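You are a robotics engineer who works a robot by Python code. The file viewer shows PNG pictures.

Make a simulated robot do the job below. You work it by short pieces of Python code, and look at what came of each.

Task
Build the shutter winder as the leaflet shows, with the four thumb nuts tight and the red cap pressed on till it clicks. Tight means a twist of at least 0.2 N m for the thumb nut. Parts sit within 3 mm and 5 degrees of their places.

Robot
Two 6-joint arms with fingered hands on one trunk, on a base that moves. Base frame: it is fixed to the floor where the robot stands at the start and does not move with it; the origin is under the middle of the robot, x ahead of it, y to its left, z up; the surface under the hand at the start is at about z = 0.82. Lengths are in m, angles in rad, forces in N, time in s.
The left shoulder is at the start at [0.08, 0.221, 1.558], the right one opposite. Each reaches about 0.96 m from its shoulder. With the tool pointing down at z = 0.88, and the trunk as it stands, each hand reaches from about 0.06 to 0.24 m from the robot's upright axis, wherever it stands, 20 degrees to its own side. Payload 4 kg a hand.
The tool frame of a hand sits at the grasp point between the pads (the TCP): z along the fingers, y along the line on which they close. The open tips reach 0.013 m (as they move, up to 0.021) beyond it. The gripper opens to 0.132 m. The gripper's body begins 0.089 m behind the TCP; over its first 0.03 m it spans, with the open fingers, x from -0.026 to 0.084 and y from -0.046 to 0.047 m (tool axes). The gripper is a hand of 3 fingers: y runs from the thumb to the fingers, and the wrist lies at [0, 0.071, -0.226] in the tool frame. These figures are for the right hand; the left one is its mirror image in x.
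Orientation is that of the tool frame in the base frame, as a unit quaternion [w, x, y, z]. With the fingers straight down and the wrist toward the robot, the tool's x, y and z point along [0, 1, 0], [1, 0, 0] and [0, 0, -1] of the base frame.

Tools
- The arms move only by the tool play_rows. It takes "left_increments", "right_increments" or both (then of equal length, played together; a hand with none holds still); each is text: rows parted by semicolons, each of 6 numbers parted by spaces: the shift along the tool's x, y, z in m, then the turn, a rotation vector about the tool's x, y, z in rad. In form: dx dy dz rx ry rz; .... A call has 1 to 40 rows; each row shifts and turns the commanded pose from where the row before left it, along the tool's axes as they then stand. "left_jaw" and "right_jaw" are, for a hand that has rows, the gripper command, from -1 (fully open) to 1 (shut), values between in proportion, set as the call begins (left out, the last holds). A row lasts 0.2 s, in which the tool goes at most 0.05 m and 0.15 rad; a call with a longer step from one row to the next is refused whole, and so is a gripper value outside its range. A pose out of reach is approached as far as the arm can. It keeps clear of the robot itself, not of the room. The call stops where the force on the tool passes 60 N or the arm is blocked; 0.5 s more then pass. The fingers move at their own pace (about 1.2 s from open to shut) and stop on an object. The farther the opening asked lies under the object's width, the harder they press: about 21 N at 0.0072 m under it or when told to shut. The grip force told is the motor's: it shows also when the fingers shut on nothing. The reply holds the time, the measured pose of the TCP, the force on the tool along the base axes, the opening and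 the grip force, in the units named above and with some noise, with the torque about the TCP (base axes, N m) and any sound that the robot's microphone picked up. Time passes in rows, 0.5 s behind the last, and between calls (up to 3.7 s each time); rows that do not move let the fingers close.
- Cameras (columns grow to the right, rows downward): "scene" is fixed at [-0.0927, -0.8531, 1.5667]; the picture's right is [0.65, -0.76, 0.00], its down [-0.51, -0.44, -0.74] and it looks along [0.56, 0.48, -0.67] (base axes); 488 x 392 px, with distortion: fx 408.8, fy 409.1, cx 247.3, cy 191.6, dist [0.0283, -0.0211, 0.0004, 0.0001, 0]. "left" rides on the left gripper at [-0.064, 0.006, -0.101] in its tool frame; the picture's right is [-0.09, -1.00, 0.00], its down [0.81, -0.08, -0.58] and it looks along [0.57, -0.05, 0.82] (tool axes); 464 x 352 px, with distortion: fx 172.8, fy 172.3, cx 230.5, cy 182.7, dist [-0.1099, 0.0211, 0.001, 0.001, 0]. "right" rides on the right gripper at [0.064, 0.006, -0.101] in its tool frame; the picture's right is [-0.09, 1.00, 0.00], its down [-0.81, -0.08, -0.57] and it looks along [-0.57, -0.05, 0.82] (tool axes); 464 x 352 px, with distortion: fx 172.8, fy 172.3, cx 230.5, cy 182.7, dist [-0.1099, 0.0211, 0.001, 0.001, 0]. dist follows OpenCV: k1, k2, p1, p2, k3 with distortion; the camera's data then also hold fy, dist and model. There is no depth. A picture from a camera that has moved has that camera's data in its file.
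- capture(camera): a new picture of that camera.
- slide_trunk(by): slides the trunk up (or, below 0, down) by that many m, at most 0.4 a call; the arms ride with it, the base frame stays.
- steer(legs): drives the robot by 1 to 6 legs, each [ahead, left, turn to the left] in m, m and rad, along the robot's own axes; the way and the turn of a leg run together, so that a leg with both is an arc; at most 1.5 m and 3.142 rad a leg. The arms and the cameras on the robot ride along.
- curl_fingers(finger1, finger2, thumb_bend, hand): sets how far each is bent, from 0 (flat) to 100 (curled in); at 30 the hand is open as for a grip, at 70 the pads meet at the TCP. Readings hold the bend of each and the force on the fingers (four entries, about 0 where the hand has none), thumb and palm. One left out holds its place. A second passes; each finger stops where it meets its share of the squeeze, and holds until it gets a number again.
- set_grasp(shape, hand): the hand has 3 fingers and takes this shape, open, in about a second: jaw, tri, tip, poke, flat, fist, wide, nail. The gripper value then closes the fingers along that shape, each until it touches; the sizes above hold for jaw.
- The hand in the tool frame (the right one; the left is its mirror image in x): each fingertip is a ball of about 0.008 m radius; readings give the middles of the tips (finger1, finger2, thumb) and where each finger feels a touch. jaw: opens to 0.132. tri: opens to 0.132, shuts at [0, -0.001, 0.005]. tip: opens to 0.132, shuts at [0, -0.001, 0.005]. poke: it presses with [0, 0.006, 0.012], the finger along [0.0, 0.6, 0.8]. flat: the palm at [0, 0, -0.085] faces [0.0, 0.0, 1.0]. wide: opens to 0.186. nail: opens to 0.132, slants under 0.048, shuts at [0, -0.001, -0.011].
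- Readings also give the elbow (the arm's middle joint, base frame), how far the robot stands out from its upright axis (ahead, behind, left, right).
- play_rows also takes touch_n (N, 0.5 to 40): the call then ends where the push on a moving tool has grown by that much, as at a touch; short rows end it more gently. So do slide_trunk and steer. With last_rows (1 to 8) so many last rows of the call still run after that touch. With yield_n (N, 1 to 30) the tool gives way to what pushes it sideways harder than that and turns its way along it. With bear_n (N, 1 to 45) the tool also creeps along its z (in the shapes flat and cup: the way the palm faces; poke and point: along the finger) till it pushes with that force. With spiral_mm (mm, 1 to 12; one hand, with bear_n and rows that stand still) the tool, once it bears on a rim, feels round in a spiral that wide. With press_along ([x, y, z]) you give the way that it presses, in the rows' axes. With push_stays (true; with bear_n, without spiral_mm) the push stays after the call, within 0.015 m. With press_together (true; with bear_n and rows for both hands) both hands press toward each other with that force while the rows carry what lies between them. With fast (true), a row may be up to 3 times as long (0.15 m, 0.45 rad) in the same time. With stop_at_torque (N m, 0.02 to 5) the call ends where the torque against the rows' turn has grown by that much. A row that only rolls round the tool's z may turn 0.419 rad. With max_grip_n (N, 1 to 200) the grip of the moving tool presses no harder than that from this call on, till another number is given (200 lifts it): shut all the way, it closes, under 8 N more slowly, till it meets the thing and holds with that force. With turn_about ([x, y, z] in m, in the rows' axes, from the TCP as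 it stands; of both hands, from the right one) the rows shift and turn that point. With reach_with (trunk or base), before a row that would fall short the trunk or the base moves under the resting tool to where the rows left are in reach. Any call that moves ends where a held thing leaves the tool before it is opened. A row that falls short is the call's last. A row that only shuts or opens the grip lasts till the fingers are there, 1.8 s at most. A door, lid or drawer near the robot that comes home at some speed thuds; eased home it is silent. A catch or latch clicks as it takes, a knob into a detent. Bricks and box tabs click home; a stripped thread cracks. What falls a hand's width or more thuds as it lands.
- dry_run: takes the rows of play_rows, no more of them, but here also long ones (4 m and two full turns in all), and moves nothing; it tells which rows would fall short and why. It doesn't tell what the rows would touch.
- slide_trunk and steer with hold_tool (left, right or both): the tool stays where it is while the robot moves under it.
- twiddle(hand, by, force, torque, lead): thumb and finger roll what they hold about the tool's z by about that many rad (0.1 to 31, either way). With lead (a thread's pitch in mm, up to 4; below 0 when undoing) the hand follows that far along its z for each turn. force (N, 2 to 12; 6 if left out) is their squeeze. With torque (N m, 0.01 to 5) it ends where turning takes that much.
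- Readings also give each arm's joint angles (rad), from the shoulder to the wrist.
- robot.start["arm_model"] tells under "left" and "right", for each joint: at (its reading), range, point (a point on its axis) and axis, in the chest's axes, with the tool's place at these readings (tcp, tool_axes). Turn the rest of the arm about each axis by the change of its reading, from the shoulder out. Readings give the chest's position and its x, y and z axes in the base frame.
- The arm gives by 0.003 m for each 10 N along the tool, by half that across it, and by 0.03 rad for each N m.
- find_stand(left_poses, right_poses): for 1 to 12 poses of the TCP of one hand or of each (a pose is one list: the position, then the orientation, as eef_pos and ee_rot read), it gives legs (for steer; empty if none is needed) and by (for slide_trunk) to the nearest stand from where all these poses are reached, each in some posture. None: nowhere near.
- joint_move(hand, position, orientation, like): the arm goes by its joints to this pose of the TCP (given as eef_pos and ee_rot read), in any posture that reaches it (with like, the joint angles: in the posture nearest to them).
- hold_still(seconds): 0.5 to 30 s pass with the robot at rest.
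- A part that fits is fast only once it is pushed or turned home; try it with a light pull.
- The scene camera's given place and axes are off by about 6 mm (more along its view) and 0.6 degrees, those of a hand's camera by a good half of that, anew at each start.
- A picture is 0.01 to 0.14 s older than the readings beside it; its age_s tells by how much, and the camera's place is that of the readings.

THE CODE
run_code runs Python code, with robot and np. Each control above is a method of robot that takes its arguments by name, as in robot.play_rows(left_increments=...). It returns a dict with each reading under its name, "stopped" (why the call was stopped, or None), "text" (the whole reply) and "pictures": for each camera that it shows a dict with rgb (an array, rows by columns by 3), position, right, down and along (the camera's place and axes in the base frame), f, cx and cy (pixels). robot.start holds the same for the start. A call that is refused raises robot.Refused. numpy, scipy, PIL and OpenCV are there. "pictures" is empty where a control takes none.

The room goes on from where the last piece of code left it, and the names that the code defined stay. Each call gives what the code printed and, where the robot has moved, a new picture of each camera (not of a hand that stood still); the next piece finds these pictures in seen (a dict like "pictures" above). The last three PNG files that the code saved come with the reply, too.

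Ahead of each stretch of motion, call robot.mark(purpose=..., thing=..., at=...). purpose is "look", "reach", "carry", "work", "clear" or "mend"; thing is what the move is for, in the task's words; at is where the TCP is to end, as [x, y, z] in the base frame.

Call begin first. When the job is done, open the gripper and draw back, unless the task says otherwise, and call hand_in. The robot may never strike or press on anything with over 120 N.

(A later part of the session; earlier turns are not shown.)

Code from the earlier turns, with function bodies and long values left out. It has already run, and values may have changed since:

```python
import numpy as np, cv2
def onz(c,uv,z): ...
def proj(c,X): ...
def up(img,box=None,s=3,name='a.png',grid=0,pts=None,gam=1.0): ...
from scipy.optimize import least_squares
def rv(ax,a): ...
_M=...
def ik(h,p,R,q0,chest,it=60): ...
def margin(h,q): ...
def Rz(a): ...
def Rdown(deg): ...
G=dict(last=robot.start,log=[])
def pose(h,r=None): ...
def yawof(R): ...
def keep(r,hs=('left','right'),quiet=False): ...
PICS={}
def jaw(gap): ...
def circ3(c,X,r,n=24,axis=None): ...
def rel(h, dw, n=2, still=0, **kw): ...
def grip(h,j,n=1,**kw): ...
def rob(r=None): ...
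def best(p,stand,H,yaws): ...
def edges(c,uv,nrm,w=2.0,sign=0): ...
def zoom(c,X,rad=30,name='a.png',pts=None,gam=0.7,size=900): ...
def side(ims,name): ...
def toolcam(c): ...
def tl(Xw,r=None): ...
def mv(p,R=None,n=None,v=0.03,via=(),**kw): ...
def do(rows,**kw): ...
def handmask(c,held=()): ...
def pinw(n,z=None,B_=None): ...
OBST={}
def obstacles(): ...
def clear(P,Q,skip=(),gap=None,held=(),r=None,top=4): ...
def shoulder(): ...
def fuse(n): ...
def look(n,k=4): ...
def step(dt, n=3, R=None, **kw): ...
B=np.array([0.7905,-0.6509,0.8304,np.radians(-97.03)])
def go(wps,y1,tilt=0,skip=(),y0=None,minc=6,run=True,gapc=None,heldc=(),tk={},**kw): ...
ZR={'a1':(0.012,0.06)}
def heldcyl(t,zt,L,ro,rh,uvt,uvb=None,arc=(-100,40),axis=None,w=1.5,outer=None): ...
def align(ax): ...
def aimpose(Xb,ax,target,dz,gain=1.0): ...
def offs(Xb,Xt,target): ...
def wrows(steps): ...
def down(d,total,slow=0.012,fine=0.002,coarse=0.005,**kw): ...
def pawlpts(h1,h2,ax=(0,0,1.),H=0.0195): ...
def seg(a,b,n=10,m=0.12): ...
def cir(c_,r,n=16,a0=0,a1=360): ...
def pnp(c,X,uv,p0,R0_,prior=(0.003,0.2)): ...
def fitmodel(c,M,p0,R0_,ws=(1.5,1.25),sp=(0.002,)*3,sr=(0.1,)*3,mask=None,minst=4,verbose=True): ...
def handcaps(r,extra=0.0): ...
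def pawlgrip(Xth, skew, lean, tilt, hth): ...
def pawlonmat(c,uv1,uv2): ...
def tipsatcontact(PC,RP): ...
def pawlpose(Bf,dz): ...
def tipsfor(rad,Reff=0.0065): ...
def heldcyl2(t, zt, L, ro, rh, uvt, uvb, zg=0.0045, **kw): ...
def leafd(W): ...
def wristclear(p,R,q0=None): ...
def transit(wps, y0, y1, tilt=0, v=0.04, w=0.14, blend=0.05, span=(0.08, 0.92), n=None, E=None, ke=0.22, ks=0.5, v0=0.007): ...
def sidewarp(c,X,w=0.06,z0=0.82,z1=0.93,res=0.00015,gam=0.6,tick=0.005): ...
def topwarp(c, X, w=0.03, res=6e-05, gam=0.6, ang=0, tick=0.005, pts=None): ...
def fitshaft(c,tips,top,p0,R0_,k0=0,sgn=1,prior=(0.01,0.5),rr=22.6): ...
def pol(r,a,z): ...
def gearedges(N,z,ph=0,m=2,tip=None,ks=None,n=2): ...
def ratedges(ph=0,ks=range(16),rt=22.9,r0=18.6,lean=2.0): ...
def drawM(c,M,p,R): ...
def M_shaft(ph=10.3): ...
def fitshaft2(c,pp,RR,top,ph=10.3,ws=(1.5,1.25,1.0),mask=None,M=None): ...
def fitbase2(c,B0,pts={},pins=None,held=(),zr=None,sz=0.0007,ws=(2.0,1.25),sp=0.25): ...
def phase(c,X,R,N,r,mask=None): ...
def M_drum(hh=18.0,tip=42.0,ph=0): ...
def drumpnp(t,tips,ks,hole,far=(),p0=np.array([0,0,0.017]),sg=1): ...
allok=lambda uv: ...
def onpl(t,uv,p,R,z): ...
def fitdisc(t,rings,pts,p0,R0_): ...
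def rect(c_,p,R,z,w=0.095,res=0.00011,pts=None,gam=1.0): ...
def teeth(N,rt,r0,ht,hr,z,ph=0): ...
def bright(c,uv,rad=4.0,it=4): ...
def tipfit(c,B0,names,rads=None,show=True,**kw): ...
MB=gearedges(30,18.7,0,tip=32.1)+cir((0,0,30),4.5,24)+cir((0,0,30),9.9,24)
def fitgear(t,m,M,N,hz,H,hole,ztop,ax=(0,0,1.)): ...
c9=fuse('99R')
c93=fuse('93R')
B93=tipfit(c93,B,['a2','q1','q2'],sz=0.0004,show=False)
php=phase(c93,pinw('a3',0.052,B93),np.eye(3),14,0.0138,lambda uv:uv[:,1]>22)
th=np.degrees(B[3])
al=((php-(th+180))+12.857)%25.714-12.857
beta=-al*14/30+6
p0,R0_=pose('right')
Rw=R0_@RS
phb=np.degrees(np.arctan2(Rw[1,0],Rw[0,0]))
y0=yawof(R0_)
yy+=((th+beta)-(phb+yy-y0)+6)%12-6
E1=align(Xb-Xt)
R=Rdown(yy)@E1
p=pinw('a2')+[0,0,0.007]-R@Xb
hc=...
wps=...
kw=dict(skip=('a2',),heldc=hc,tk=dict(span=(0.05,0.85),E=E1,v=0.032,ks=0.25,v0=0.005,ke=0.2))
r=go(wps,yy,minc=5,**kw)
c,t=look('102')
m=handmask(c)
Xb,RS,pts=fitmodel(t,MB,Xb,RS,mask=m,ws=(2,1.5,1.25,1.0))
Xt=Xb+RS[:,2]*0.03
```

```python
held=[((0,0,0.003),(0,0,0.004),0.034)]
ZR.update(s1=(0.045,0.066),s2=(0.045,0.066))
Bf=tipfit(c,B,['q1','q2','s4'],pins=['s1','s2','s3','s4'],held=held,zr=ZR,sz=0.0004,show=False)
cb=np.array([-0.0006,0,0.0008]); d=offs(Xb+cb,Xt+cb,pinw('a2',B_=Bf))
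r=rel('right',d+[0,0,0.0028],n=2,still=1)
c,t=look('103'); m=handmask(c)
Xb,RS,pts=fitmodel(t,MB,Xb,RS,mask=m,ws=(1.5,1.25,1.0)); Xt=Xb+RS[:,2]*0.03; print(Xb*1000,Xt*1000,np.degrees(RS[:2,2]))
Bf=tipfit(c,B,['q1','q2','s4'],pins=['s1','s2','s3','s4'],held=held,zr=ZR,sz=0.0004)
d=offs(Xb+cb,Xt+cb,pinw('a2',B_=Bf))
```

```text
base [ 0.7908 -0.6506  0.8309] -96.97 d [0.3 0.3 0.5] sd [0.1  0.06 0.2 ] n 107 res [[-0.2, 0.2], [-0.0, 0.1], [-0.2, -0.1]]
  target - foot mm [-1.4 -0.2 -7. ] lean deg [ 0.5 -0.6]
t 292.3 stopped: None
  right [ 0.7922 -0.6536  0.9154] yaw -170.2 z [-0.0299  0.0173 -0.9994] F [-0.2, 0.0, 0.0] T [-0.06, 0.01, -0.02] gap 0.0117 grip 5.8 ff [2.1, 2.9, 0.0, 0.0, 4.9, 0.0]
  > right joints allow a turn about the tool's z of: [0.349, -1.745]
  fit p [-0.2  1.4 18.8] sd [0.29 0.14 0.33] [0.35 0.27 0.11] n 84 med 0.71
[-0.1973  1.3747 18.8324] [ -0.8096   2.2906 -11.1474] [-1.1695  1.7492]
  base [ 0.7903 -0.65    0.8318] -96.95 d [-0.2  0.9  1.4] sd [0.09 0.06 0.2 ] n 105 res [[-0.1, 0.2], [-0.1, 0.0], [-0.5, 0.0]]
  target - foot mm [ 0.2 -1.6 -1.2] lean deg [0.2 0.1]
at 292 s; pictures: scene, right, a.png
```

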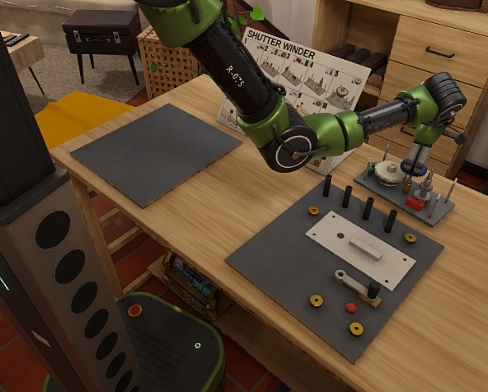

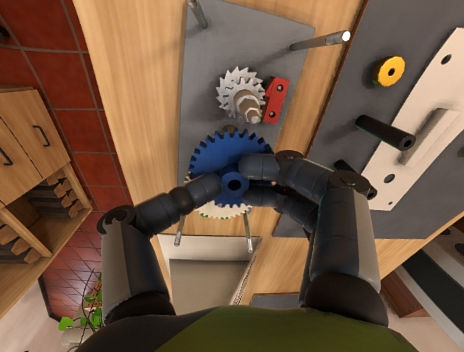

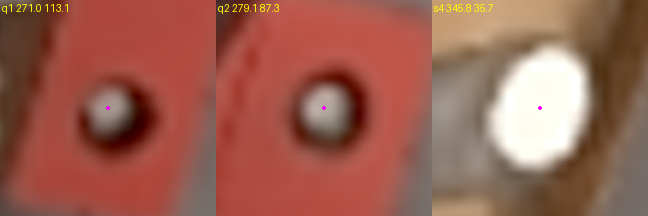

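```python
r=do(wrows([(0.0001,-0.0005,-0.0004),(0,0,-0.0012),(0,0,-0.0015),(0,0,-0.002),(0,0,-0.0025),(0,0,-0.003)]),touch_n=2.5)
print(r['right_fingertips'],r.get('right_touch'))
c,t=look('104'); m=handmask(c)
Xb,RS,pts=fitmodel(t,MB,Xb,RS,mask=m,ws=(2,1.5,1.25,1.0)); Xt=Xb+RS[:,2]*0.03; print(Xb*1000,Xt*1000,np.degrees(RS[:2,2]))
Bf=tipfit(c,B,['q1','q2','s4'],pins=['s1','s2','s3','s4'],held=held,zr=ZR,sz=0.0004,show=False)
d=offs(Xb,Xt,pinw('a2',B_=Bf))
zoom(t,[0,0,0.02],65,'b.png',gam=0.7,pts=pts)
```

```text
t 294.0 stopped: None
  right [ 0.7921 -0.6551  0.9047] yaw -170.2 z [-0.0299  0.0173 -0.9994] F [-0.2, -0.2, -0.9] T [0.0, 0.0, 0.0] gap 0.0119 grip 5.6 ff [2.1, 3.7, 0.0, 0.0, 5.4, 0.0]
  > right joints allow a turn about the tool's z of: [0.349, -1.745]
[[0.0118, 0.0138, -0.0116], [-0.012, 0.0145, -0.011], [-0.0001, -0.014, -0.0116]] [[0.006, 0.0102, -0.0082], [-0.0072, 0.008, -0.0062], [0.001, -0.008, -0.0099]]
  fit p [ 0.2  1.7 18. ] sd [0.27 0.13 0.3 ] [0.34 0.25 0.1 ] n 87 med 0.54
[ 0.2201  1.7211 18.0234] [ -0.3233   2.0963 -11.9694] [-1.0379  0.7167]
  base [ 0.7907 -0.6512  0.8322] -96.95 d [ 0.2 -0.3  1.8] sd [0.09 0.05 0.17] n 103 res [[-0.2, 0.0], [0.0, 0.1], [-0.5, -0.1]]
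  target - foot mm [0.2 0.3 8. ] lean deg [-0.9  0. ]
at 294 s; pictures: scene, right, b.png
```

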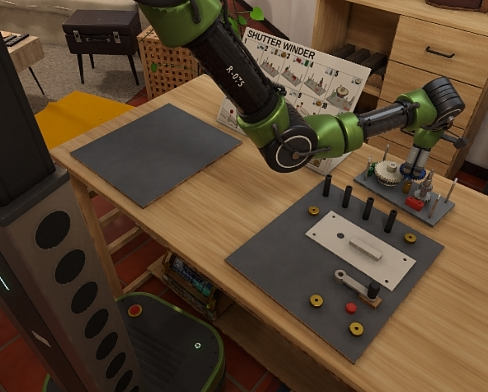

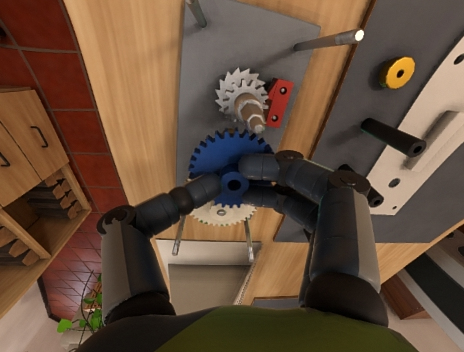

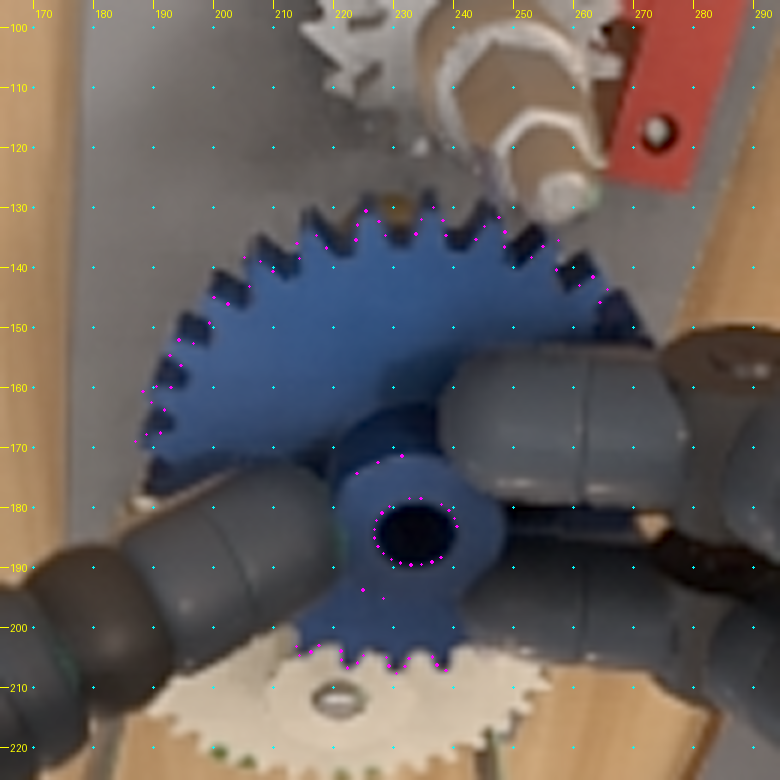

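```python
r=do(wrows([(0,0,-s_) for s_ in (0.003,0.004,0.004,0.003,0.003,0.003,0.002,0.002,0.002)]),touch_n=3)
print(r['right_fingertips'],r.get('right_touch'))
c,t=look('105'); m=handmask(c)
Xb,RS,pts=fitmodel(t,MB,Xb,RS,mask=m,ws=(2,1.5,1.25,1.0)); Xt=Xb+RS[:,2]*0.03; print(Xb*1000,Xt*1000,np.degrees(RS[:2,2]))
Bf=tipfit(c,B,['q1','q2'],pins=['s1','s2','s3','s4'],held=held,zr=ZR,sz=0.0004,show=False)
d=offs(Xb,Xt,pinw('a2',0.033,B_=Bf))
zoom(t,[0,0,0.02],65,'b.png',gam=0.7,pts=pts)
```

```text
t 296.6 stopped: stopped in row 9 (right hand): the force on the tool changed by as much as was asked; the commanded pose now lies on the row's line, as far along as the tool got
  right [ 0.7918 -0.6558  0.8821] yaw -170.2 z [-0.0299  0.0173 -0.9994] F [0.3, 0.8, 0.9] T [0.0, 0.02, -0.02] gap 0.0118 grip 5.0 ff [1.6, 3.3, 0.0, 0.0, 4.9, 0.0]
  > right joints allow a turn about the tool's z of: [0.524, -1.396]
  > stopped in row 9 (right hand): the force on the tool changed by as much as was asked; the commanded pose now lies on the row's line, as far along as the tool got
[[0.0118, 0.0138, -0.0116], [-0.012, 0.0145, -0.011], [-0.0001, -0.014, -0.0116]] [[0.0057, 0.0083, -0.0082], [-0.0067, 0.0092, -0.0063], [0.0023, -0.0091, -0.009]]
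  fit p [-0.5  1.4 19.9] sd [0.23 0.13 0.28] [0.36 0.25 0.1 ] n 79 med 0.53
[-0.4706  1.4414 19.891 ] [ -1.055    2.4972 -10.0847] [-1.1162  2.0164]
  base [ 0.7907 -0.6513  0.8312] -96.91 d [ 0.2 -0.4  0.8] sd [0.08 0.05 0.28] n 90 res [[-0.2, -0.2], [-0.4, 0.0]]
  target - foot mm [0.  0.  1.9] lean deg [0.5 0.2]
at 297 s; pictures: scene, right, b.png
```

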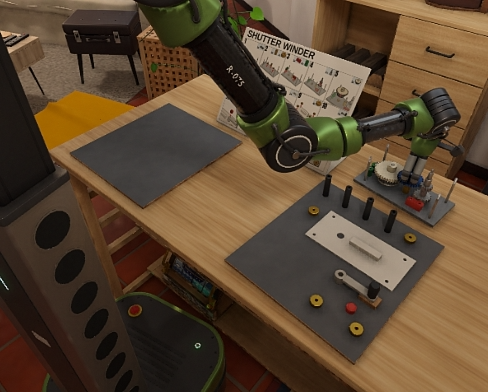

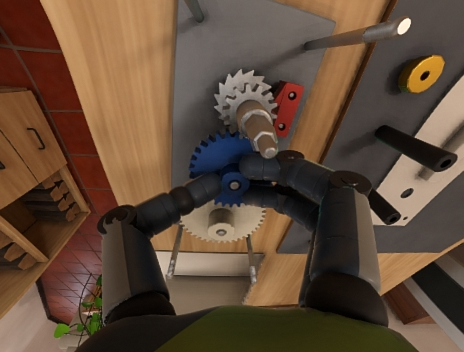

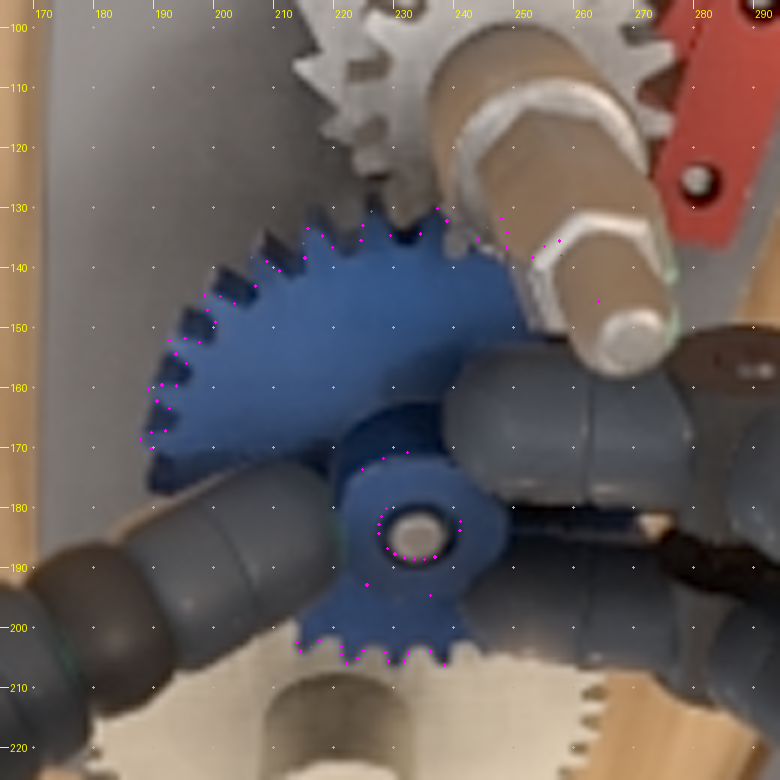

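```python
robot.mark(purpose='clear',thing='blue gear',at=[float(x) for x in pose('right')[0]+[0,0,0.07]])
r=grip('right',jaw(0.032),2)
c,t=look('106'); m=handmask(c)
p,R=pose('right'); Bf=tipfit(c,B,['q1','q2'],pins=['s1','s2','s3','s4'],held=held,zr=ZR,sz=0.0004,show=False)
pq,RQ,pts=fitmodel(c,MB,p+R@Xb,R@RS,mask=lambda uv:m(uv)&~((uv[:,0]>238)&(uv[:,1]<160)),ws=(2,1.5,1.25,1.0)); print((pq-pinw('a2',0,Bf))*1000,np.degrees(RQ[:2,2]))
zoom(t,[0,0,0.02],65,'b.png',gam=0.7,pts=pts)
w_=pinw('a2'); OBST['bg']=(w_[0],w_[1],0.032,0.83,0.883); OBST['bh']=(w_[0],w_[1],0.010,0.83,0.894)
T={'p1':(0.6466,-0.5013,0.88),'p1up':(0.6466,-0.5013,0.975),'p4':(0.6369,-0.6809,0.88),'p4up':(0.6369,-0.6809,0.975)}
for n in ('s1','s2','s3','s4'): T[n]=tuple(pinw(n,0.055)); T[n+'up']=tuple(pinw(n,0.15))
T.update(plate=(0.543,-0.67,0.85),plateup=(0.543,-0.67,0.96),n1=(0.5688,-0.5148,0.826),n2=(0.64,-0.7335,0.826),n3=(0.357,-0.661,0.826),n3up=(0.357,-0.661,0.90),n4=(0.355,-0.753,0.826),crank=(0.455,-0.66,0.85),cap=(0.39,-0.715,0.83))
Y=[-240,-220,-200,-190,-180,-170,-160,-140,-120,-100]
print(Y)
for H in (1.448,1.53):
    for k,v in T.items(): print(H,k,best(v,rob(),H,Y))
```

```text
t 298.4 stopped: None
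  right [ 0.7922 -0.656   0.8817] yaw -170.2 z [-0.0299  0.0173 -0.9994] F [1.4, 0.5, 1.2] T [-0.01, -0.04, -0.05] gap 0.0321 grip 0.1 ff [0.1, 0.1, 0.1, 0.0, 1.4, 0.0]
  > right joints allow a turn about the tool's z of: [0.524, -1.396]
  base [ 0.7907 -0.6513  0.8311] -96.9 d [ 0.2 -0.4  0.7] sd [0.08 0.05 0.28] n 89 res [[-0.2, -0.1], [-0.4, -0.2]]
  fit p [ 789.6 -655.1  862.7] sd [0.12 0.23 0.27] [0.23 0.3  0.09] n 103 med 0.66
[-0.6677  0.197  31.5652] [0.0766 0.8189]
[-240, -220, -200, -190, -180, -170, -160, -140, -120, -100]
1.448 p1 [0.65, 0.43, -1, -1, 0.2, 0.41, 0.61, 0.56, 0.34, 0.13]
1.448 p1up [0.41, 0.33, -1, -1, 0.14, 0.32, 0.47, 0.33, 0.13, -1]
1.448 p4 [0.38, -1, 0.24, 0.45, 0.64, 0.67, 0.58, 0.37, 0.17, -1]
1.448 p4up [0.29, -1, 0.17, 0.35, 0.51, 0.44, 0.36, 0.17, -1, -1]
1.448 s1 [0.74, 0.38, -1, 0.02, 0.24, 0.45, 0.64, 0.61, 0.42, 0.22]
1.448 s1up [0.51, 0.29, -1, -1, 0.17, 0.35, 0.52, 0.4, 0.22, 0.03]
1.448 s2 [0.84, 0.43, -1, -1, 0.23, 0.45, 0.66, 0.74, 0.57, 0.42]
1.448 s2up [0.61, 0.34, -1, -1, 0.17, 0.36, 0.54, 0.52, 0.35, 0.18]
1.448 s3 [0.57, 0.07, 0.18, 0.43, 0.66, 0.7, 0.6, -1, -1, -1]
1.448 s3up [0.44, 0.03, 0.12, 0.32, 0.52, 0.7, 0.66, 0.51, 0.38, -1]
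1.448 s4 [0.43, -1, 0.22, 0.44, 0.65, 0.8, 0.71, 0.53, 0.36, 0.25]
1.448 s4up [0.33, -1, 0.16, 0.35, 0.53, 0.58, 0.5, 0.32, 0.14, -1]
1.448 plate [0.26, -1, 0.43, 0.64, 0.74, 0.63, 0.52, 0.3, 0.1, -1]
1.448 plateup [0.18, -1, 0.31, 0.47, 0.46, 0.37, 0.27, 0.07, -1, -1]
1.448 n1 [0.69, 0.39, -1, 0.15, 0.41, 0.64, 0.69, 0.6, 0.37, 0.15]
1.448 n2 [0.33, -1, 0.39, 0.61, 0.81, 0.79, 0.69, 0.48, 0.3, 0.15]
1.448 n3 [0.15, 0.29, 0.22, 0.2, 0.19, 0.19, 0.2, 0.05, -1, -1]
1.448 n3up [0.11, 0.29, 0.22, 0.2, 0.19, 0.19, 0.08, -1, -1, -1]
1.448 n4 [0.26, 0.22, 0.18, 0.17, 0.16, 0.16, 0.17, 0.03, -1, -1]
1.448 crank [0.05, 0.21, 0.59, 0.56, 0.54, 0.51, 0.39, 0.17, -1, -1]
1.448 cap [0.07, 0.37, 0.31, 0.29, 0.28, 0.27, 0.28, 0.08, -1, -1]
1.53 p1 [0.85, 0.53, 0.01, -1, 0.27, 0.51, 0.73, 0.75, 0.52, 0.31]
1.53 p1up [0.62, 0.41, -1, -1, 0.19, 0.4, 0.59, 0.53, 0.31, 0.1]
1.53 p4 [0.47, -1, 0.31, 0.55, 0.77, 0.88, 0.77, 0.56, 0.36, 0.2]
1.53 p4up [0.36, -1, 0.23, 0.43, 0.62, 0.64, 0.54, 0.34, 0.14, -1]
1.53 s1 [0.9, 0.48, -1, 0.05, 0.32, 0.56, 0.78, 0.81, 0.61, 0.44]
1.53 s1up [0.71, 0.36, -1, 0.01, 0.23, 0.43, 0.62, 0.58, 0.39, 0.2]
1.53 s2 [0.69, 0.57, 0.0, 0.03, 0.33, 0.6, 0.76, 0.59, -1, -1]
1.53 s2up [0.81, 0.42, -1, -1, 0.22, 0.44, 0.64, 0.71, 0.53, 0.38]
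1.53 s3 [-1, -1, -1, -1, -1, -1, -1, -1, -1, -1]
1.53 s3up [0.55, 0.06, 0.17, 0.41, 0.64, 0.76, 0.67, 0.32, -1, -1]
1.53 s4 [0.55, 0.0, 0.31, 0.57, 0.8, 0.81, 0.74, 0.5, -1, -1]
1.53 s4up [0.41, -1, 0.21, 0.43, 0.63, 0.77, 0.68, 0.5, 0.33, 0.2]
1.53 plate [0.35, -1, 0.54, 0.77, 0.76, 0.74, 0.71, 0.49, 0.3, 0.13]
1.53 plateup [0.24, -1, 0.4, 0.6, 0.67, 0.57, 0.46, 0.24, 0.04, -1]
1.53 n1 [0.92, 0.5, -1, 0.22, 0.52, 0.78, 0.92, 0.78, 0.55, 0.35]
1.53 n2 [0.45, -1, 0.52, 0.78, 0.84, 0.82, 0.81, 0.72, 0.52, -1]
1.53 n3 [0.22, 0.29, 0.22, 0.2, 0.19, 0.19, 0.2, 0.23, 0.1, -1]
1.53 n3up [0.16, 0.29, 0.22, 0.2, 0.19, 0.19, 0.2, 0.07, -1, -1]
1.53 n4 [0.29, 0.22, 0.18, 0.17, 0.16, 0.16, 0.17, 0.19, 0.11, 0.02]
1.53 crank [0.09, 0.28, 0.59, 0.56, 0.54, 0.52, 0.52, 0.36, 0.17, 0.02]
1.53 cap [0.12, 0.37, 0.31, 0.29, 0.28, 0.27, 0.28, 0.28, 0.12, 0.02]
at 298 s; pictures: scene, right, b.png
```

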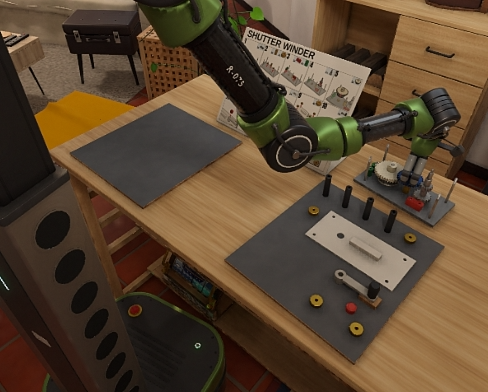

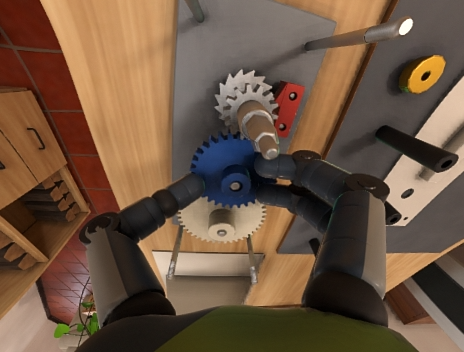

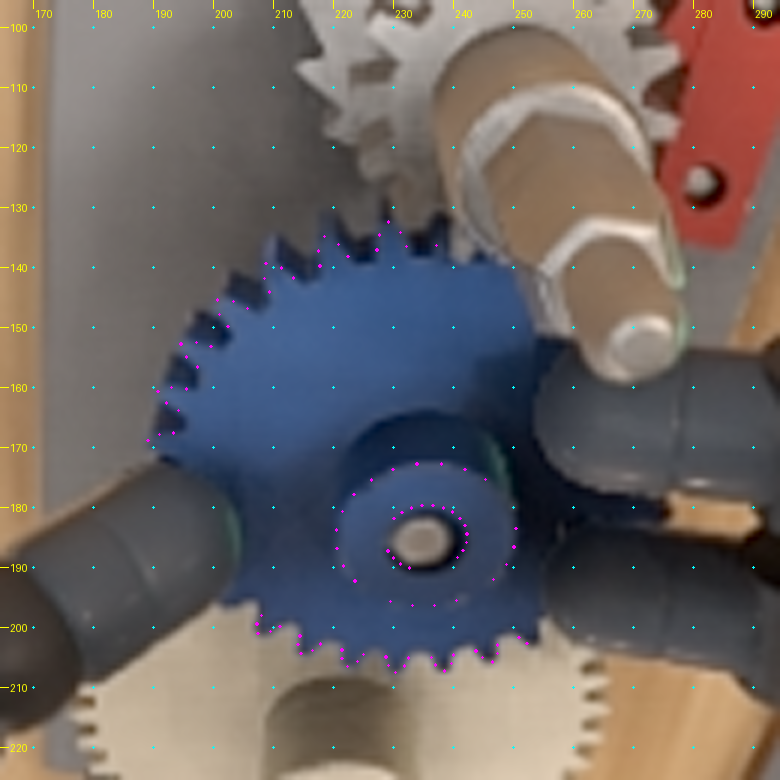

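```python
print(_M['right']['rng'])
def marg(p,R,H,stand=None,sg=None):
    stand=rob() if stand is None else stand; chs=(np.array([stand[0]+0.003,stand[1],H]),Rz(stand[2])); sh=chs[0]+chs[1]@[0.074,-0.22,0]; az=np.arctan2(p[1]-sh[1],p[0]-sh[0])
    rl=(np.radians(yawof(R))-az+np.pi)%(2*np.pi)-np.pi; sg=-np.sign(rl)
    q,e=ik('right',np.array(p),R,[stand[2]-az,.4,0,1.1,0.6*np.sin(-rl),-1.3,-rl*0.95],chs); return round(float(margin('right',q)),2) if e<1e-3 else -round(e*10,2)
sh=shoulder()
for H in (1.587,):
  for z in (0.87,0.95):
    for D in (0.35,0.4,0.45,0.5,0.55,0.6):
        az=np.radians(-35); p=np.r_[sh[:2]+D*np.array([np.cos(az),np.sin(az)]),z]
        print(H,z,D,[[marg(p,rv((np.sin(az),-np.cos(az),0),np.radians(tl_))@Rdown(-35+rl),H) for rl in (0,30,60)] for tl_ in (0,10,20)])
```

```text
[[-1.8675  1.8675]
 [-1.1519  2.1642]
 [ 0.      0.    ]
 [ 0.0349  2.5656]
 [-2.8623  2.8623]
 [-2.0071  2.0071]
 [-3.002   3.002 ]]
1.587 0.87 0.35 [[0.01, 0.07, 0.24], [0.13, 0.19, 0.35], [0.29, 0.34, 0.49]]
1.587 0.87 0.4 [[0.08, 0.13, 0.28], [0.17, 0.22, 0.38], [0.3, 0.35, 0.51]]
1.587 0.87 0.45 [[0.27, 0.27, 0.37], [0.24, 0.29, 0.43], [0.34, 0.39, 0.54]]
1.587 0.87 0.5 [[np.float64(-0.37), np.float64(-0.26), np.float64(-0.12)], [0.37, 0.44, 0.53], [0.43, 0.47, 0.6]]
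1.587 0.87 0.55 [[np.float64(-0.72), np.float64(-0.67), np.float64(-0.5)], [np.float64(-0.36), np.float64(-0.32), np.float64(-0.18)], [np.float64(-0.02), 0.31, 0.54]]
1.587 0.87 0.6 [[np.float64(-1.13), np.float64(-1.07), np.float64(-0.89)], [np.float64(-0.76), np.float64(-0.71), np.float64(-0.57)], [np.float64(-0.43), np.float64(-0.39), np.float64(-0.29)]]
1.587 0.95 0.35 [[np.float64(-1.03), np.float64(-0.69), 0.02], [np.float64(-0.46), np.float64(-0.18), 0.15], [0.05, 0.11, 0.29]]
1.587 0.95 0.4 [[np.float64(-0.83), np.float64(-0.52), 0.06], [np.float64(-0.36), np.float64(-0.08), 0.17], [0.06, 0.12, 0.3]]
1.587 0.95 0.45 [[np.float64(-0.49), np.float64(-0.24), 0.11], [np.float64(-0.16), 0.02, 0.2], [0.09, 0.15, 0.33]]
1.587 0.95 0.5 [[0.02, 0.06, 0.2], [0.04, 0.1, 0.26], [0.14, 0.2, 0.37]]
1.587 0.95 0.55 [[np.float64(-0.28), np.float64(-0.22), 0.35], [0.2, 0.23, 0.36], [0.23, 0.28, 0.43]]
1.587 0.95 0.6 [[np.float64(-0.66), np.float64(-0.6), np.float64(-0.42)], [np.float64(-0.28), np.float64(-0.23), np.float64(-0.16)], [0.42, 0.44, 0.54]]
at 298 s; pictures: none, as the robot has not moved
```

```python
PL={'p1':(0.6468,-0.5012),'p2':(0.6434,-0.5611),'p3':(0.6399,-0.6210),'p4':(0.6368,-0.6808)}
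c77=fuse('77R')
side([sidewarp(c77,PL['p3'],w=0.04,z0=0.81,z1=0.91),sidewarp(fuse('102R'),PL['p4'],w=0.04,z0=0.81,z1=0.91),topwarp(c77,np.r_[PL['p3'],0.891],w=0.03,gam=0.45),topwarp(fuse('102R'),np.r_[PL['p4'],0.891],w=0.03,gam=0.45)],'a.png')
rj=[r_ for r_ in G['log'] if r_['t']==171.3][0]
for n in ('s3','s4','s2','s1'):
    for y in (-175,-165,-155):
        out=[]
        for zt in (0.046,0.056):
            p=pinw(n,zt+0.0045); out+=clear([p],[Rdown(y)],skip=(n,),r=rj,gap=0.022,top=2)
        print(n,y,out,wristclear(p,Rdown(y)))
```

```text
s3 -175 [('sh4', 18.2), ('s4', 20.6), ('sh4', 19.5), ('sh1', 25.4)] {'m': np.float64(0.75), 'cyl': 267, 'low': 256, 'fore': 292, 'palm': 247}
s3 -165 [('s4', 21.3), ('sh4', 22.3), ('sh4', 22.5), ('s4', 26.3)] {'m': np.float64(0.69), 'cyl': 279, 'low': 257, 'fore': 304, 'palm': 247}
s3 -155 [('s4', 24.8), ('sh4', 25.8), ('sh4', 26.0), ('s4', 29.5)] {'m': np.float64(0.58), 'cyl': 289, 'low': 258, 'fore': 314, 'palm': 247}
s4 -175 [('sh4', 17.3), ('sh2', 19.4), ('sh2', 20.5), ('sh4', 21.8)] {'m': np.float64(0.73), 'cyl': 290, 'low': 260, 'fore': 312, 'palm': 246}
s4 -165 [('sh2', 11.1), ('sh4', 13.0), ('sh2', 12.7), ('sh3', 13.9)] {'m': np.float64(0.75), 'cyl': 300, 'low': 261, 'fore': 322, 'palm': 246}
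s4 -155 [('sh2', 3.5), ('sh3', 6.3), ('sh2', 5.7), ('sh3', 6.3)] {'m': np.float64(0.65), 'cyl': 309, 'low': 262, 'fore': 331, 'palm': 246}
s2 -175 [('dg', -4.2), ('dh', 6.1), ('dg', 5.8), ('dh', 10.6)] {'m': np.float64(0.33), 'cyl': 93, 'low': 66, 'fore': 97, 'palm': 60}
s2 -165 [('dg', -4.2), ('dh', 3.1), ('dg', 5.8), ('dh', 8.3)] {'m': np.float64(0.55), 'cyl': 101, 'low': 67, 'fore': 108, 'palm': 60}
s2 -155 [('dg', -4.2), ('dh', 2.6), ('dg', 5.8), ('dh', 7.9)] {'m': np.float64(0.75), 'cyl': 109, 'low': 68, 'fore': 118, 'palm': 60}
s1 -175 [('dg', 4.7), ('r1', 16.1), ('dg', 11.5), ('s2', 25.6)] {'m': np.float64(0.33), 'cyl': 142, 'low': 81, 'fore': 122, 'palm': 62}
s1 -165 [('dg', 7.7), ('r1', 16.3), ('dg', 13.6), ('r1', 25.9)] {'m': np.float64(0.54), 'cyl': 148, 'low': 82, 'fore': 133, 'palm': 62}
s1 -155 [('dg', 5.9), ('r1', 17.0), ('dg', 11.3), ('r1', 26.4)] {'m': np.float64(0.72), 'cyl': 152, 'low': 82, 'fore': 143, 'palm': 62}
at 298 s; pictures: a.png
```

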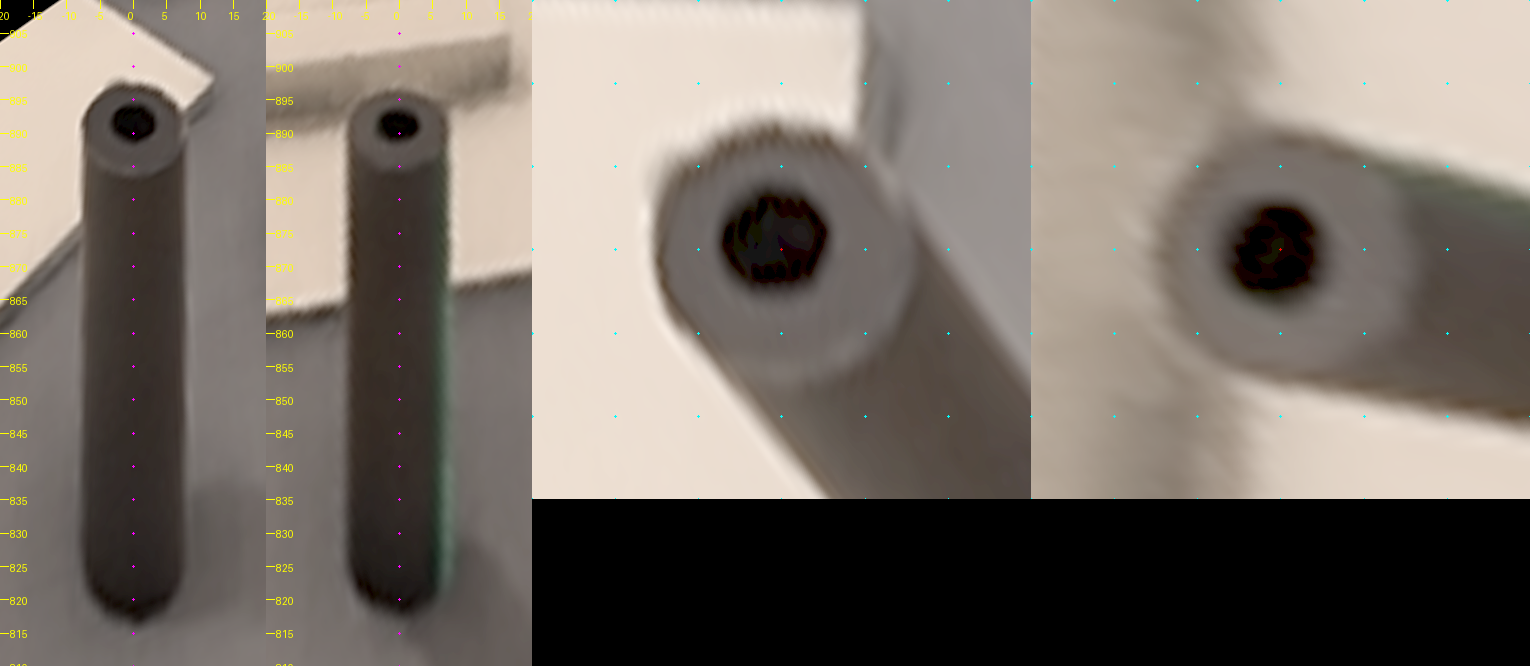

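```python
p0=pose('right')[0]; pe=np.r_[PL['p3'],0.918]
wps=[(np.r_[p0[:2]+[0,0.002],0.94],0.02),(pe+[0.02,-0.004,0.02],0.02),pe]
kw=dict(skip=('a2','bg','bh','p3'),tk=dict(span=(0.15,0.9),v=0.04))
robot.mark(purpose='reach',thing='pillar',at=[PL['p3'][0],PL['p3'][1],0.871])
r=go(wps,-170,**kw)
r=keep(robot.curl_fingers(finger1=61,finger2=61,thumb_bend=61,hand='right'),('right',)); print(r['right_fingertips'],r['right_shape'])
src='''
def tubefit(c,Xb,Xt,r=0.0075,rh=0.0034,L=0.0645,mask=None,ws=(2.0,1.25,1.0),sp=0.002,mid=None,verbose=True):
    # a tube: top rings, near arc of the foot, both side outlines
    ax0=(Xt-Xb)/np.linalg.norm(Xt-Xb); C0=(Xt+Xb)/2; x=np.zeros(5); e1=np.cross(ax0,[0,1,0.]); e1/=np.linalg.norm(e1); e2=np.cross(ax0,e1)
    an=np.radians(np.arange(0,360,15)); af=np.radians(np.linspace(-70,70,14)); zs=np.linspace(0.04,0.94,24)
    def geo(x):
        ax=ax0+x[3]*e1+x[4]*e2; ax/=np.linalg.norm(ax); C=C0+x[:3]; b=C-ax*L/2; T=C+ax*L/2
        v=c['position']-C; v=v-ax*(v@ax); D=np.linalg.norm(v); u=v/D; w=np.cross(ax,u); k=r/D
        cs=lambda a:np.outer(np.cos(a),u)+np.outer(np.sin(a),w); tg=lambda a:-np.outer(np.sin(a),u)+np.outer(np.cos(a),w)
        P=[T+rh*cs(an),T+r*cs(an),b+r*cs(af)]; Dd=[tg(an),tg(an),tg(af)]
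        for s in (-1,1): P.append(b+np.outer(zs*L,ax)+r*(k*u+s*np.sqrt(1-k*k)*w)); Dd.append(np.tile(ax,(len(zs),1)))
        return np.vstack(P),np.vstack(Dd),b,T
    for w in ws:
        W,D,_,_=geo(x); uv=proj(c,W); tg=proj(c,W+0.0005*D)-uv; nr=np.c_[tg[:,1],-tg[:,0]]; nr/=np.linalg.norm(nr,axis=1,keepdims=True)
        e,st=edges(c,uv,nr,w); ok=st>4
        if mask is not None: ok[48:]&=mask(uv[48:])
        def f(x):
            d=((proj(c,geo(x)[0][ok])-e[ok])*nr[ok]).sum(1)/0.3; g=geo(x)
            ex=[] if mid is None else [(g[2]+(g[3]-g[2])*(mid-g[2][2])/(g[3][2]-g[2][2]))[0]/0.0004]
            return np.r_[np.sign(d)*np.sqrt(np.log1p(d*d)),x[:3]/sp,x[3:]/0.1,ex]
        s=least_squares(f,x,x_scale=0.001); x=s.x
    W,D,b,T=geo(x)
    if verbose: print('  tube foot',np.round(b*1000,1),'top',np.round(T*1000,1),'lean',np.round(np.degrees((T-b)[:2]/L),1),'n',ok.sum(),'med',np.median(np.abs(s.fun[:ok.sum()])).round(2))
    return b,T,proj(c,W[ok])
def fingermask(c,extra=0.001):
    t=toolcam(c); M=np.zeros(c['rgb'].shape[:2],np.uint8)
    for a,b,r in handcaps(c['state'],extra):
        for u in np.linspace(0,1,8):
            X=np.array(a)+(np.array(b)-np.array(a))*u
            if (X-t['position'])@t['along']>0.02: cv2.fillConvexPoly(M,cv2.convexHull(np.round(circ3(t,X,r)).astype(np.int32)),1)
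    def ok(uv):
        u=np.clip(np.round(uv).astype(int),0,[M.shape[1]-1,M.shape[0]-1]); return M[u[:,1],u[:,0]]==0
    return ok
'''
open('lib10.py','a').write(src); exec(src)
c,t=look('107')
b_,T_,pts=tubefit(c,np.r_[PL['p3'],0.8265],np.r_[PL['p3'],0.891],mask=fingermask(c))
zoom(c,T_-[0,0,0.02],45,'a.png',pts=pts,gam=0.5)
```

```text
clear [('sh4', 8.8), ('sh1', 13.8), ('sh2', 15.5), ('dg', 16.8), ('sh3', 18.3)]
  check right rows 12 minmargin 0.56 endmargin 0.62 maxerr 0.0000 maxdq 0.15 q [ 0.84  0.03  0.    1.85  0.49 -1.39  2.36]
t 301.3 stopped: None
  right [ 0.6392 -0.6192  0.9191] yaw -170.3 z [ 0. -0. -1.] F [-0.5, -0.3, 0.3] T [0.02, -0.03, -0.02] gap 0.0321 grip 0.0 ff [0.0, 0.0, 0.1, 0.0, 0.0, 0.1]
  > right joints allow a turn about the tool's z of: [0.524, -1.047]
  err right [-0.7  1.8  1.1] mm [ 0.      0.     -0.3448] deg
t 302.8 stopped: None
  right [ 0.6392 -0.6192  0.919 ] yaw -170.3 z [ 0. -0. -1.] F [-0.9, -0.3, 0.3] T [0.01, -0.01, 0.03] gap 0.0232 grip 0.1 ff [0.0, 0.0, 0.0, 0.1, 0.0, 0.0]
[[0.0117, 0.0167, -0.0073], [-0.0121, 0.0167, -0.0072], [-0.0002, -0.0187, -0.0045]] fingers
  tube foot [ 639.7 -620.7  825.9] top [ 639.4 -619.9  890.4] lean [-0.2  0.7] n 105 med 0.36
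at 303 s; pictures: scene, right, a.png
```

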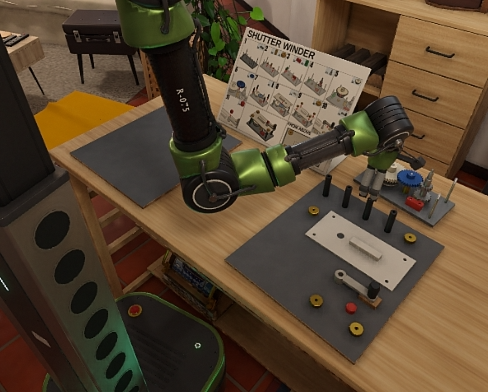

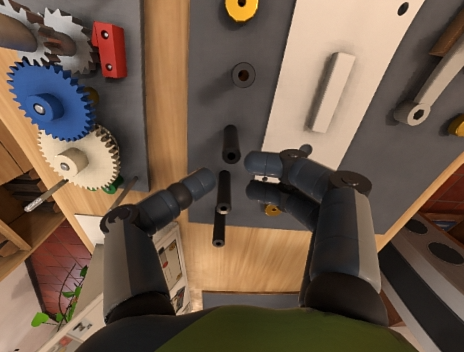

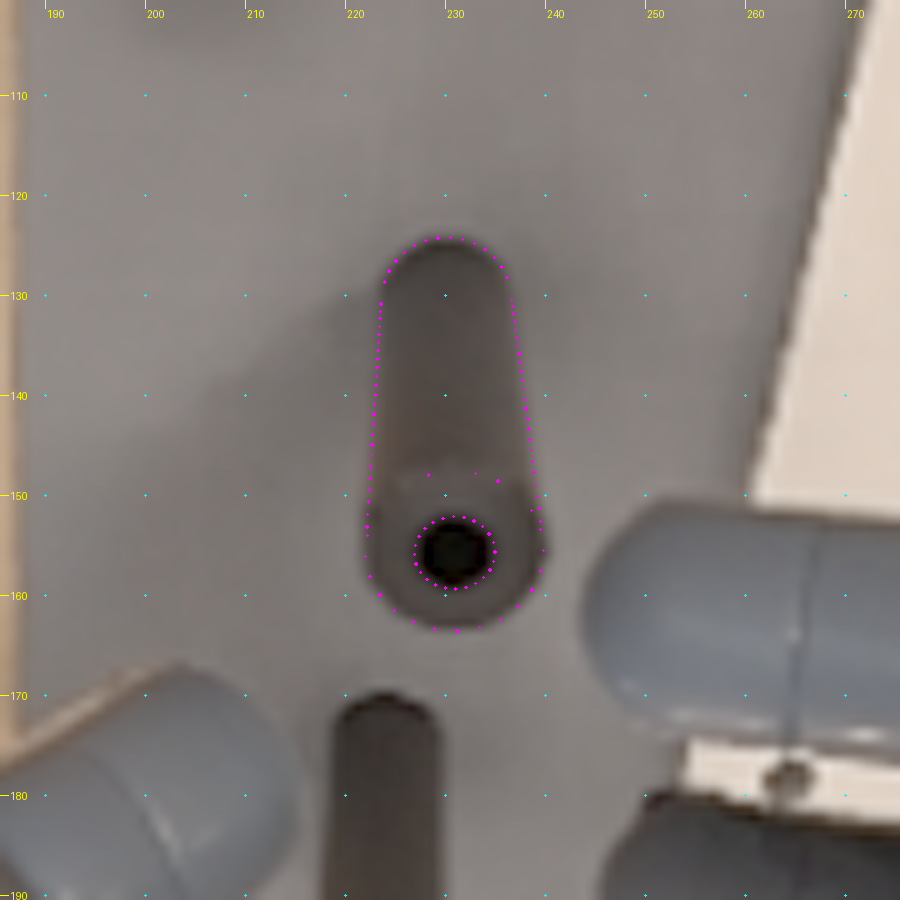

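```python
print(G['last']['right_bend'])
for L_,r_ in ((0.0645,0.0075),(0.066,0.0075),(0.067,0.0075),(0.0645,0.0076),(0.066,0.0076)):
    tubefit(c,np.r_[PL['p3'],0.8265],np.r_[PL['p3'],0.891],mask=fingermask(c),L=L_,r=r_,rh=0.0033)
c,t=look('108',12)
hubuv=(419.3,113); print(onz(c,hubuv,0.846))
side([zoom(c,np.array([425,95.]),40,None,size=640),topwarp(c,onz(c,hubuv,0.846),w=0.04,res=0.00007)],'a.png')
```

```text
[69.0, 69.0, 55.0]
  tube foot [ 639.7 -620.8  826.2] top [ 639.4 -620.1  890.7] lean [-0.2  0.6] n 106 med 0.35
  tube foot [ 639.6 -620.5  825. ] top [ 639.5 -620.3  891. ] lean [-0.2  0.2] n 106 med 0.34
  tube foot [ 639.6 -620.3  824.2] top [ 639.5 -620.4  891.2] lean [-0.1 -0.1] n 106 med 0.36
  tube foot [ 639.6 -620.3  824.9] top [ 639.4 -619.5  889.4] lean [-0.2  0.7] n 106 med 0.34
  tube foot [ 639.6 -620.   823.7] top [ 639.4 -619.7  889.7] lean [-0.2  0.3] n 106 med 0.34
[ 0.4375 -0.6686  0.846 ]
at 303 s; pictures: a.png
```

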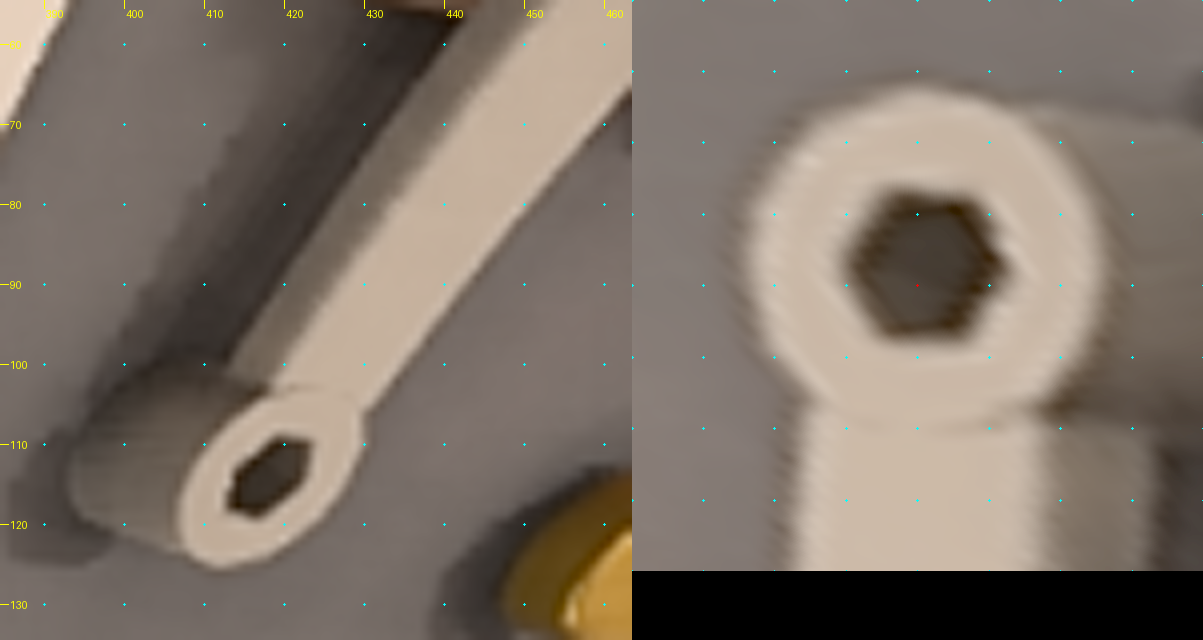

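```python
r=keep(robot.set_grasp(shape='jaw',hand='right'),('right',))
R=Rdown(-170)@rv((1,0,0),-np.radians(3)); px=np.array([0.6396,-0.6205])
pg=np.r_[px,0.8665]-R@[0,0.002,0.0045]
r=mv(pg,R,n=7,right_jaw=jaw(0.027),max_grip_n=10)
c,t=look('109')
b_,T_,pts=tubefit(c,np.r_[px,0.8262],np.r_[px,0.891],mask=fingermask(c),L=0.065,rh=0.0033)
print(tl(b_)*1000,tl(T_)*1000,tl(np.r_[px,0.8665])*1000,r['right_fingertips'],r['right_bend'])
zoom(c,T_-[0,0,0.03],45,'a.png',pts=pts,gam=0.5)
```

```text
t 303.7 stopped: None
  right [ 0.6392 -0.6192  0.919 ] yaw -170.3 z [ 0. -0. -1.] F [-0.6, -0.1, 0.4] T [0.01, -0.02, 0.0] gap 0.1314 grip 0.0 ff [0.1, 0.0, 0.1, 0.0, 0.0, 0.1]
  check right rows 7 minmargin 0.63 endmargin 0.67 maxerr 0.0000 maxdq 0.03 q [ 0.81  0.05  0.    1.7   0.46 -1.29  2.33]
t 305.7 stopped: None
  right [ 0.6412 -0.6191  0.8689] yaw -169.8 z [-0.0517 -0.0089 -0.9986] F [0.8, 0.4, 0.0] T [0.0, 0.06, 0.0] gap 0.0283 grip 0.2 ff [0.0, 0.0, 0.0, 0.0, 0.0, 0.0]
  > right joints allow a turn about the tool's z of: [0.524, -1.222]
  err right [-0.5989  1.0123 -1.9892] mm [0.0232 0.0126 0.2267] deg
  tube foot [ 639.4 -620.9  828.2] top [ 640.  -621.9  893.1] lean [ 0.5 -0.9] n 87 med 0.61
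[ 0.6032  0.1114 40.2986] [  1.6485   3.151  -24.6219] [0.2069 1.8622 1.9938] [[0.0118, 0.0222, 0.0055], [-0.0123, 0.0204, 0.0048], [0.0006, -0.0216, 0.0042]] [62.0, 62.0, 61.0]
at 306 s; pictures: scene, right, a.png
```

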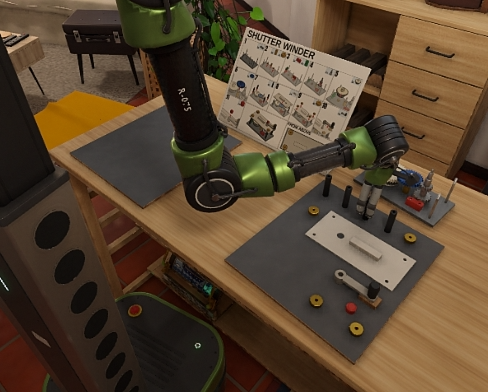

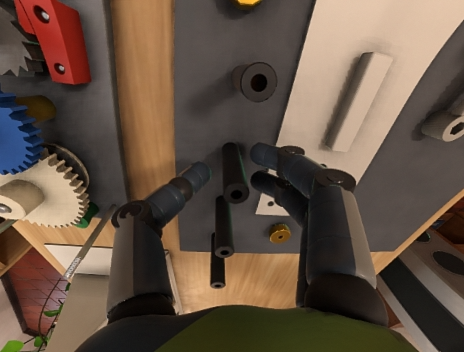

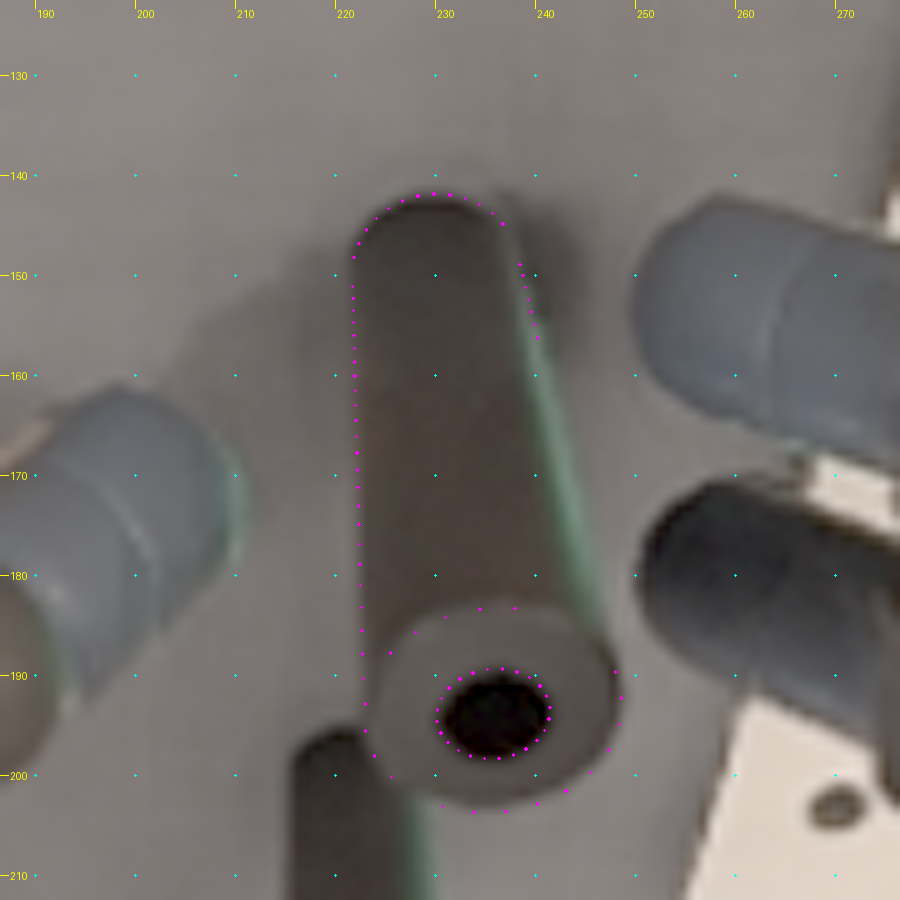

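```python
r=keep(robot.curl_fingers(finger1=69,finger2=69,thumb_bend=69,hand='right'),('right',)); print(r['right_fingertips'],r.get('right_touch'),r['right_bend'])
robot.mark(purpose='carry',thing='pillar',at=[float(x) for x in pinw('s3',0.047)])
r=rel('right',[0,0,0.008],n=2); print(r['right_fingertips'],r.get('right_touch'),r['right_bend'])
c,t=look('110')
Xb,Xt,pts=tubefit(t,np.array([0,0.001,0.0425]),np.array([0,0.004,-0.0225]),mask=fingermask(c),L=0.065,rh=0.0033,ws=(3,2,1.25,1),mid=0.0045)
zoom(t,[0,0,0.005],45,'a.png',pts=pts,gam=0.5)
```

```text
t 307.6 stopped: None
  right [ 0.6413 -0.6192  0.8692] yaw -169.8 z [-0.0515 -0.0117 -0.9986] F [0.1, -0.2, 1.6] T [0.0, 0.0, -0.01] gap 0.0095 grip 6.5 ff [3.4, 3.3, 0.1, 0.0, 6.7, 0.0]
[[0.0116, 0.0108, 0.0064], [-0.0117, 0.0095, 0.0062], [-0.0006, -0.0113, 0.0056]] [[0.007, 0.0073, 0.0058], [-0.0072, 0.0067, 0.0062], [0.0008, -0.0048, 0.007]] [68.0, 68.0, 70.0]
t 308.5 stopped: None
  right [ 0.6406 -0.6202  0.8764] yaw -169.9 z [-0.0517 -0.0088 -0.9986] F [-0.1, 1.2, 0.5] T [-0.01, 0.01, -0.01] gap 0.0096 grip 6.6 ff [3.4, 3.3, 0.0, 0.1, 6.5, 0.0]
  > right joints allow a turn about the tool's z of: [0.524, -1.222]
[[0.0116, 0.0108, 0.0064], [-0.0117, 0.0095, 0.0062], [-0.0006, -0.0113, 0.0056]] [[0.0072, 0.0069, 0.0065], [-0.0072, 0.0067, 0.0054], [0.0008, -0.0033, 0.006]] [68.0, 68.0, 70.0]
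  tube foot [-0.   0.2 43. ] top [ -0.7   5.7 -21.8] lean [-0.6  4.8] n 66 med 0.49
at 308 s; pictures: scene, right, a.png
```

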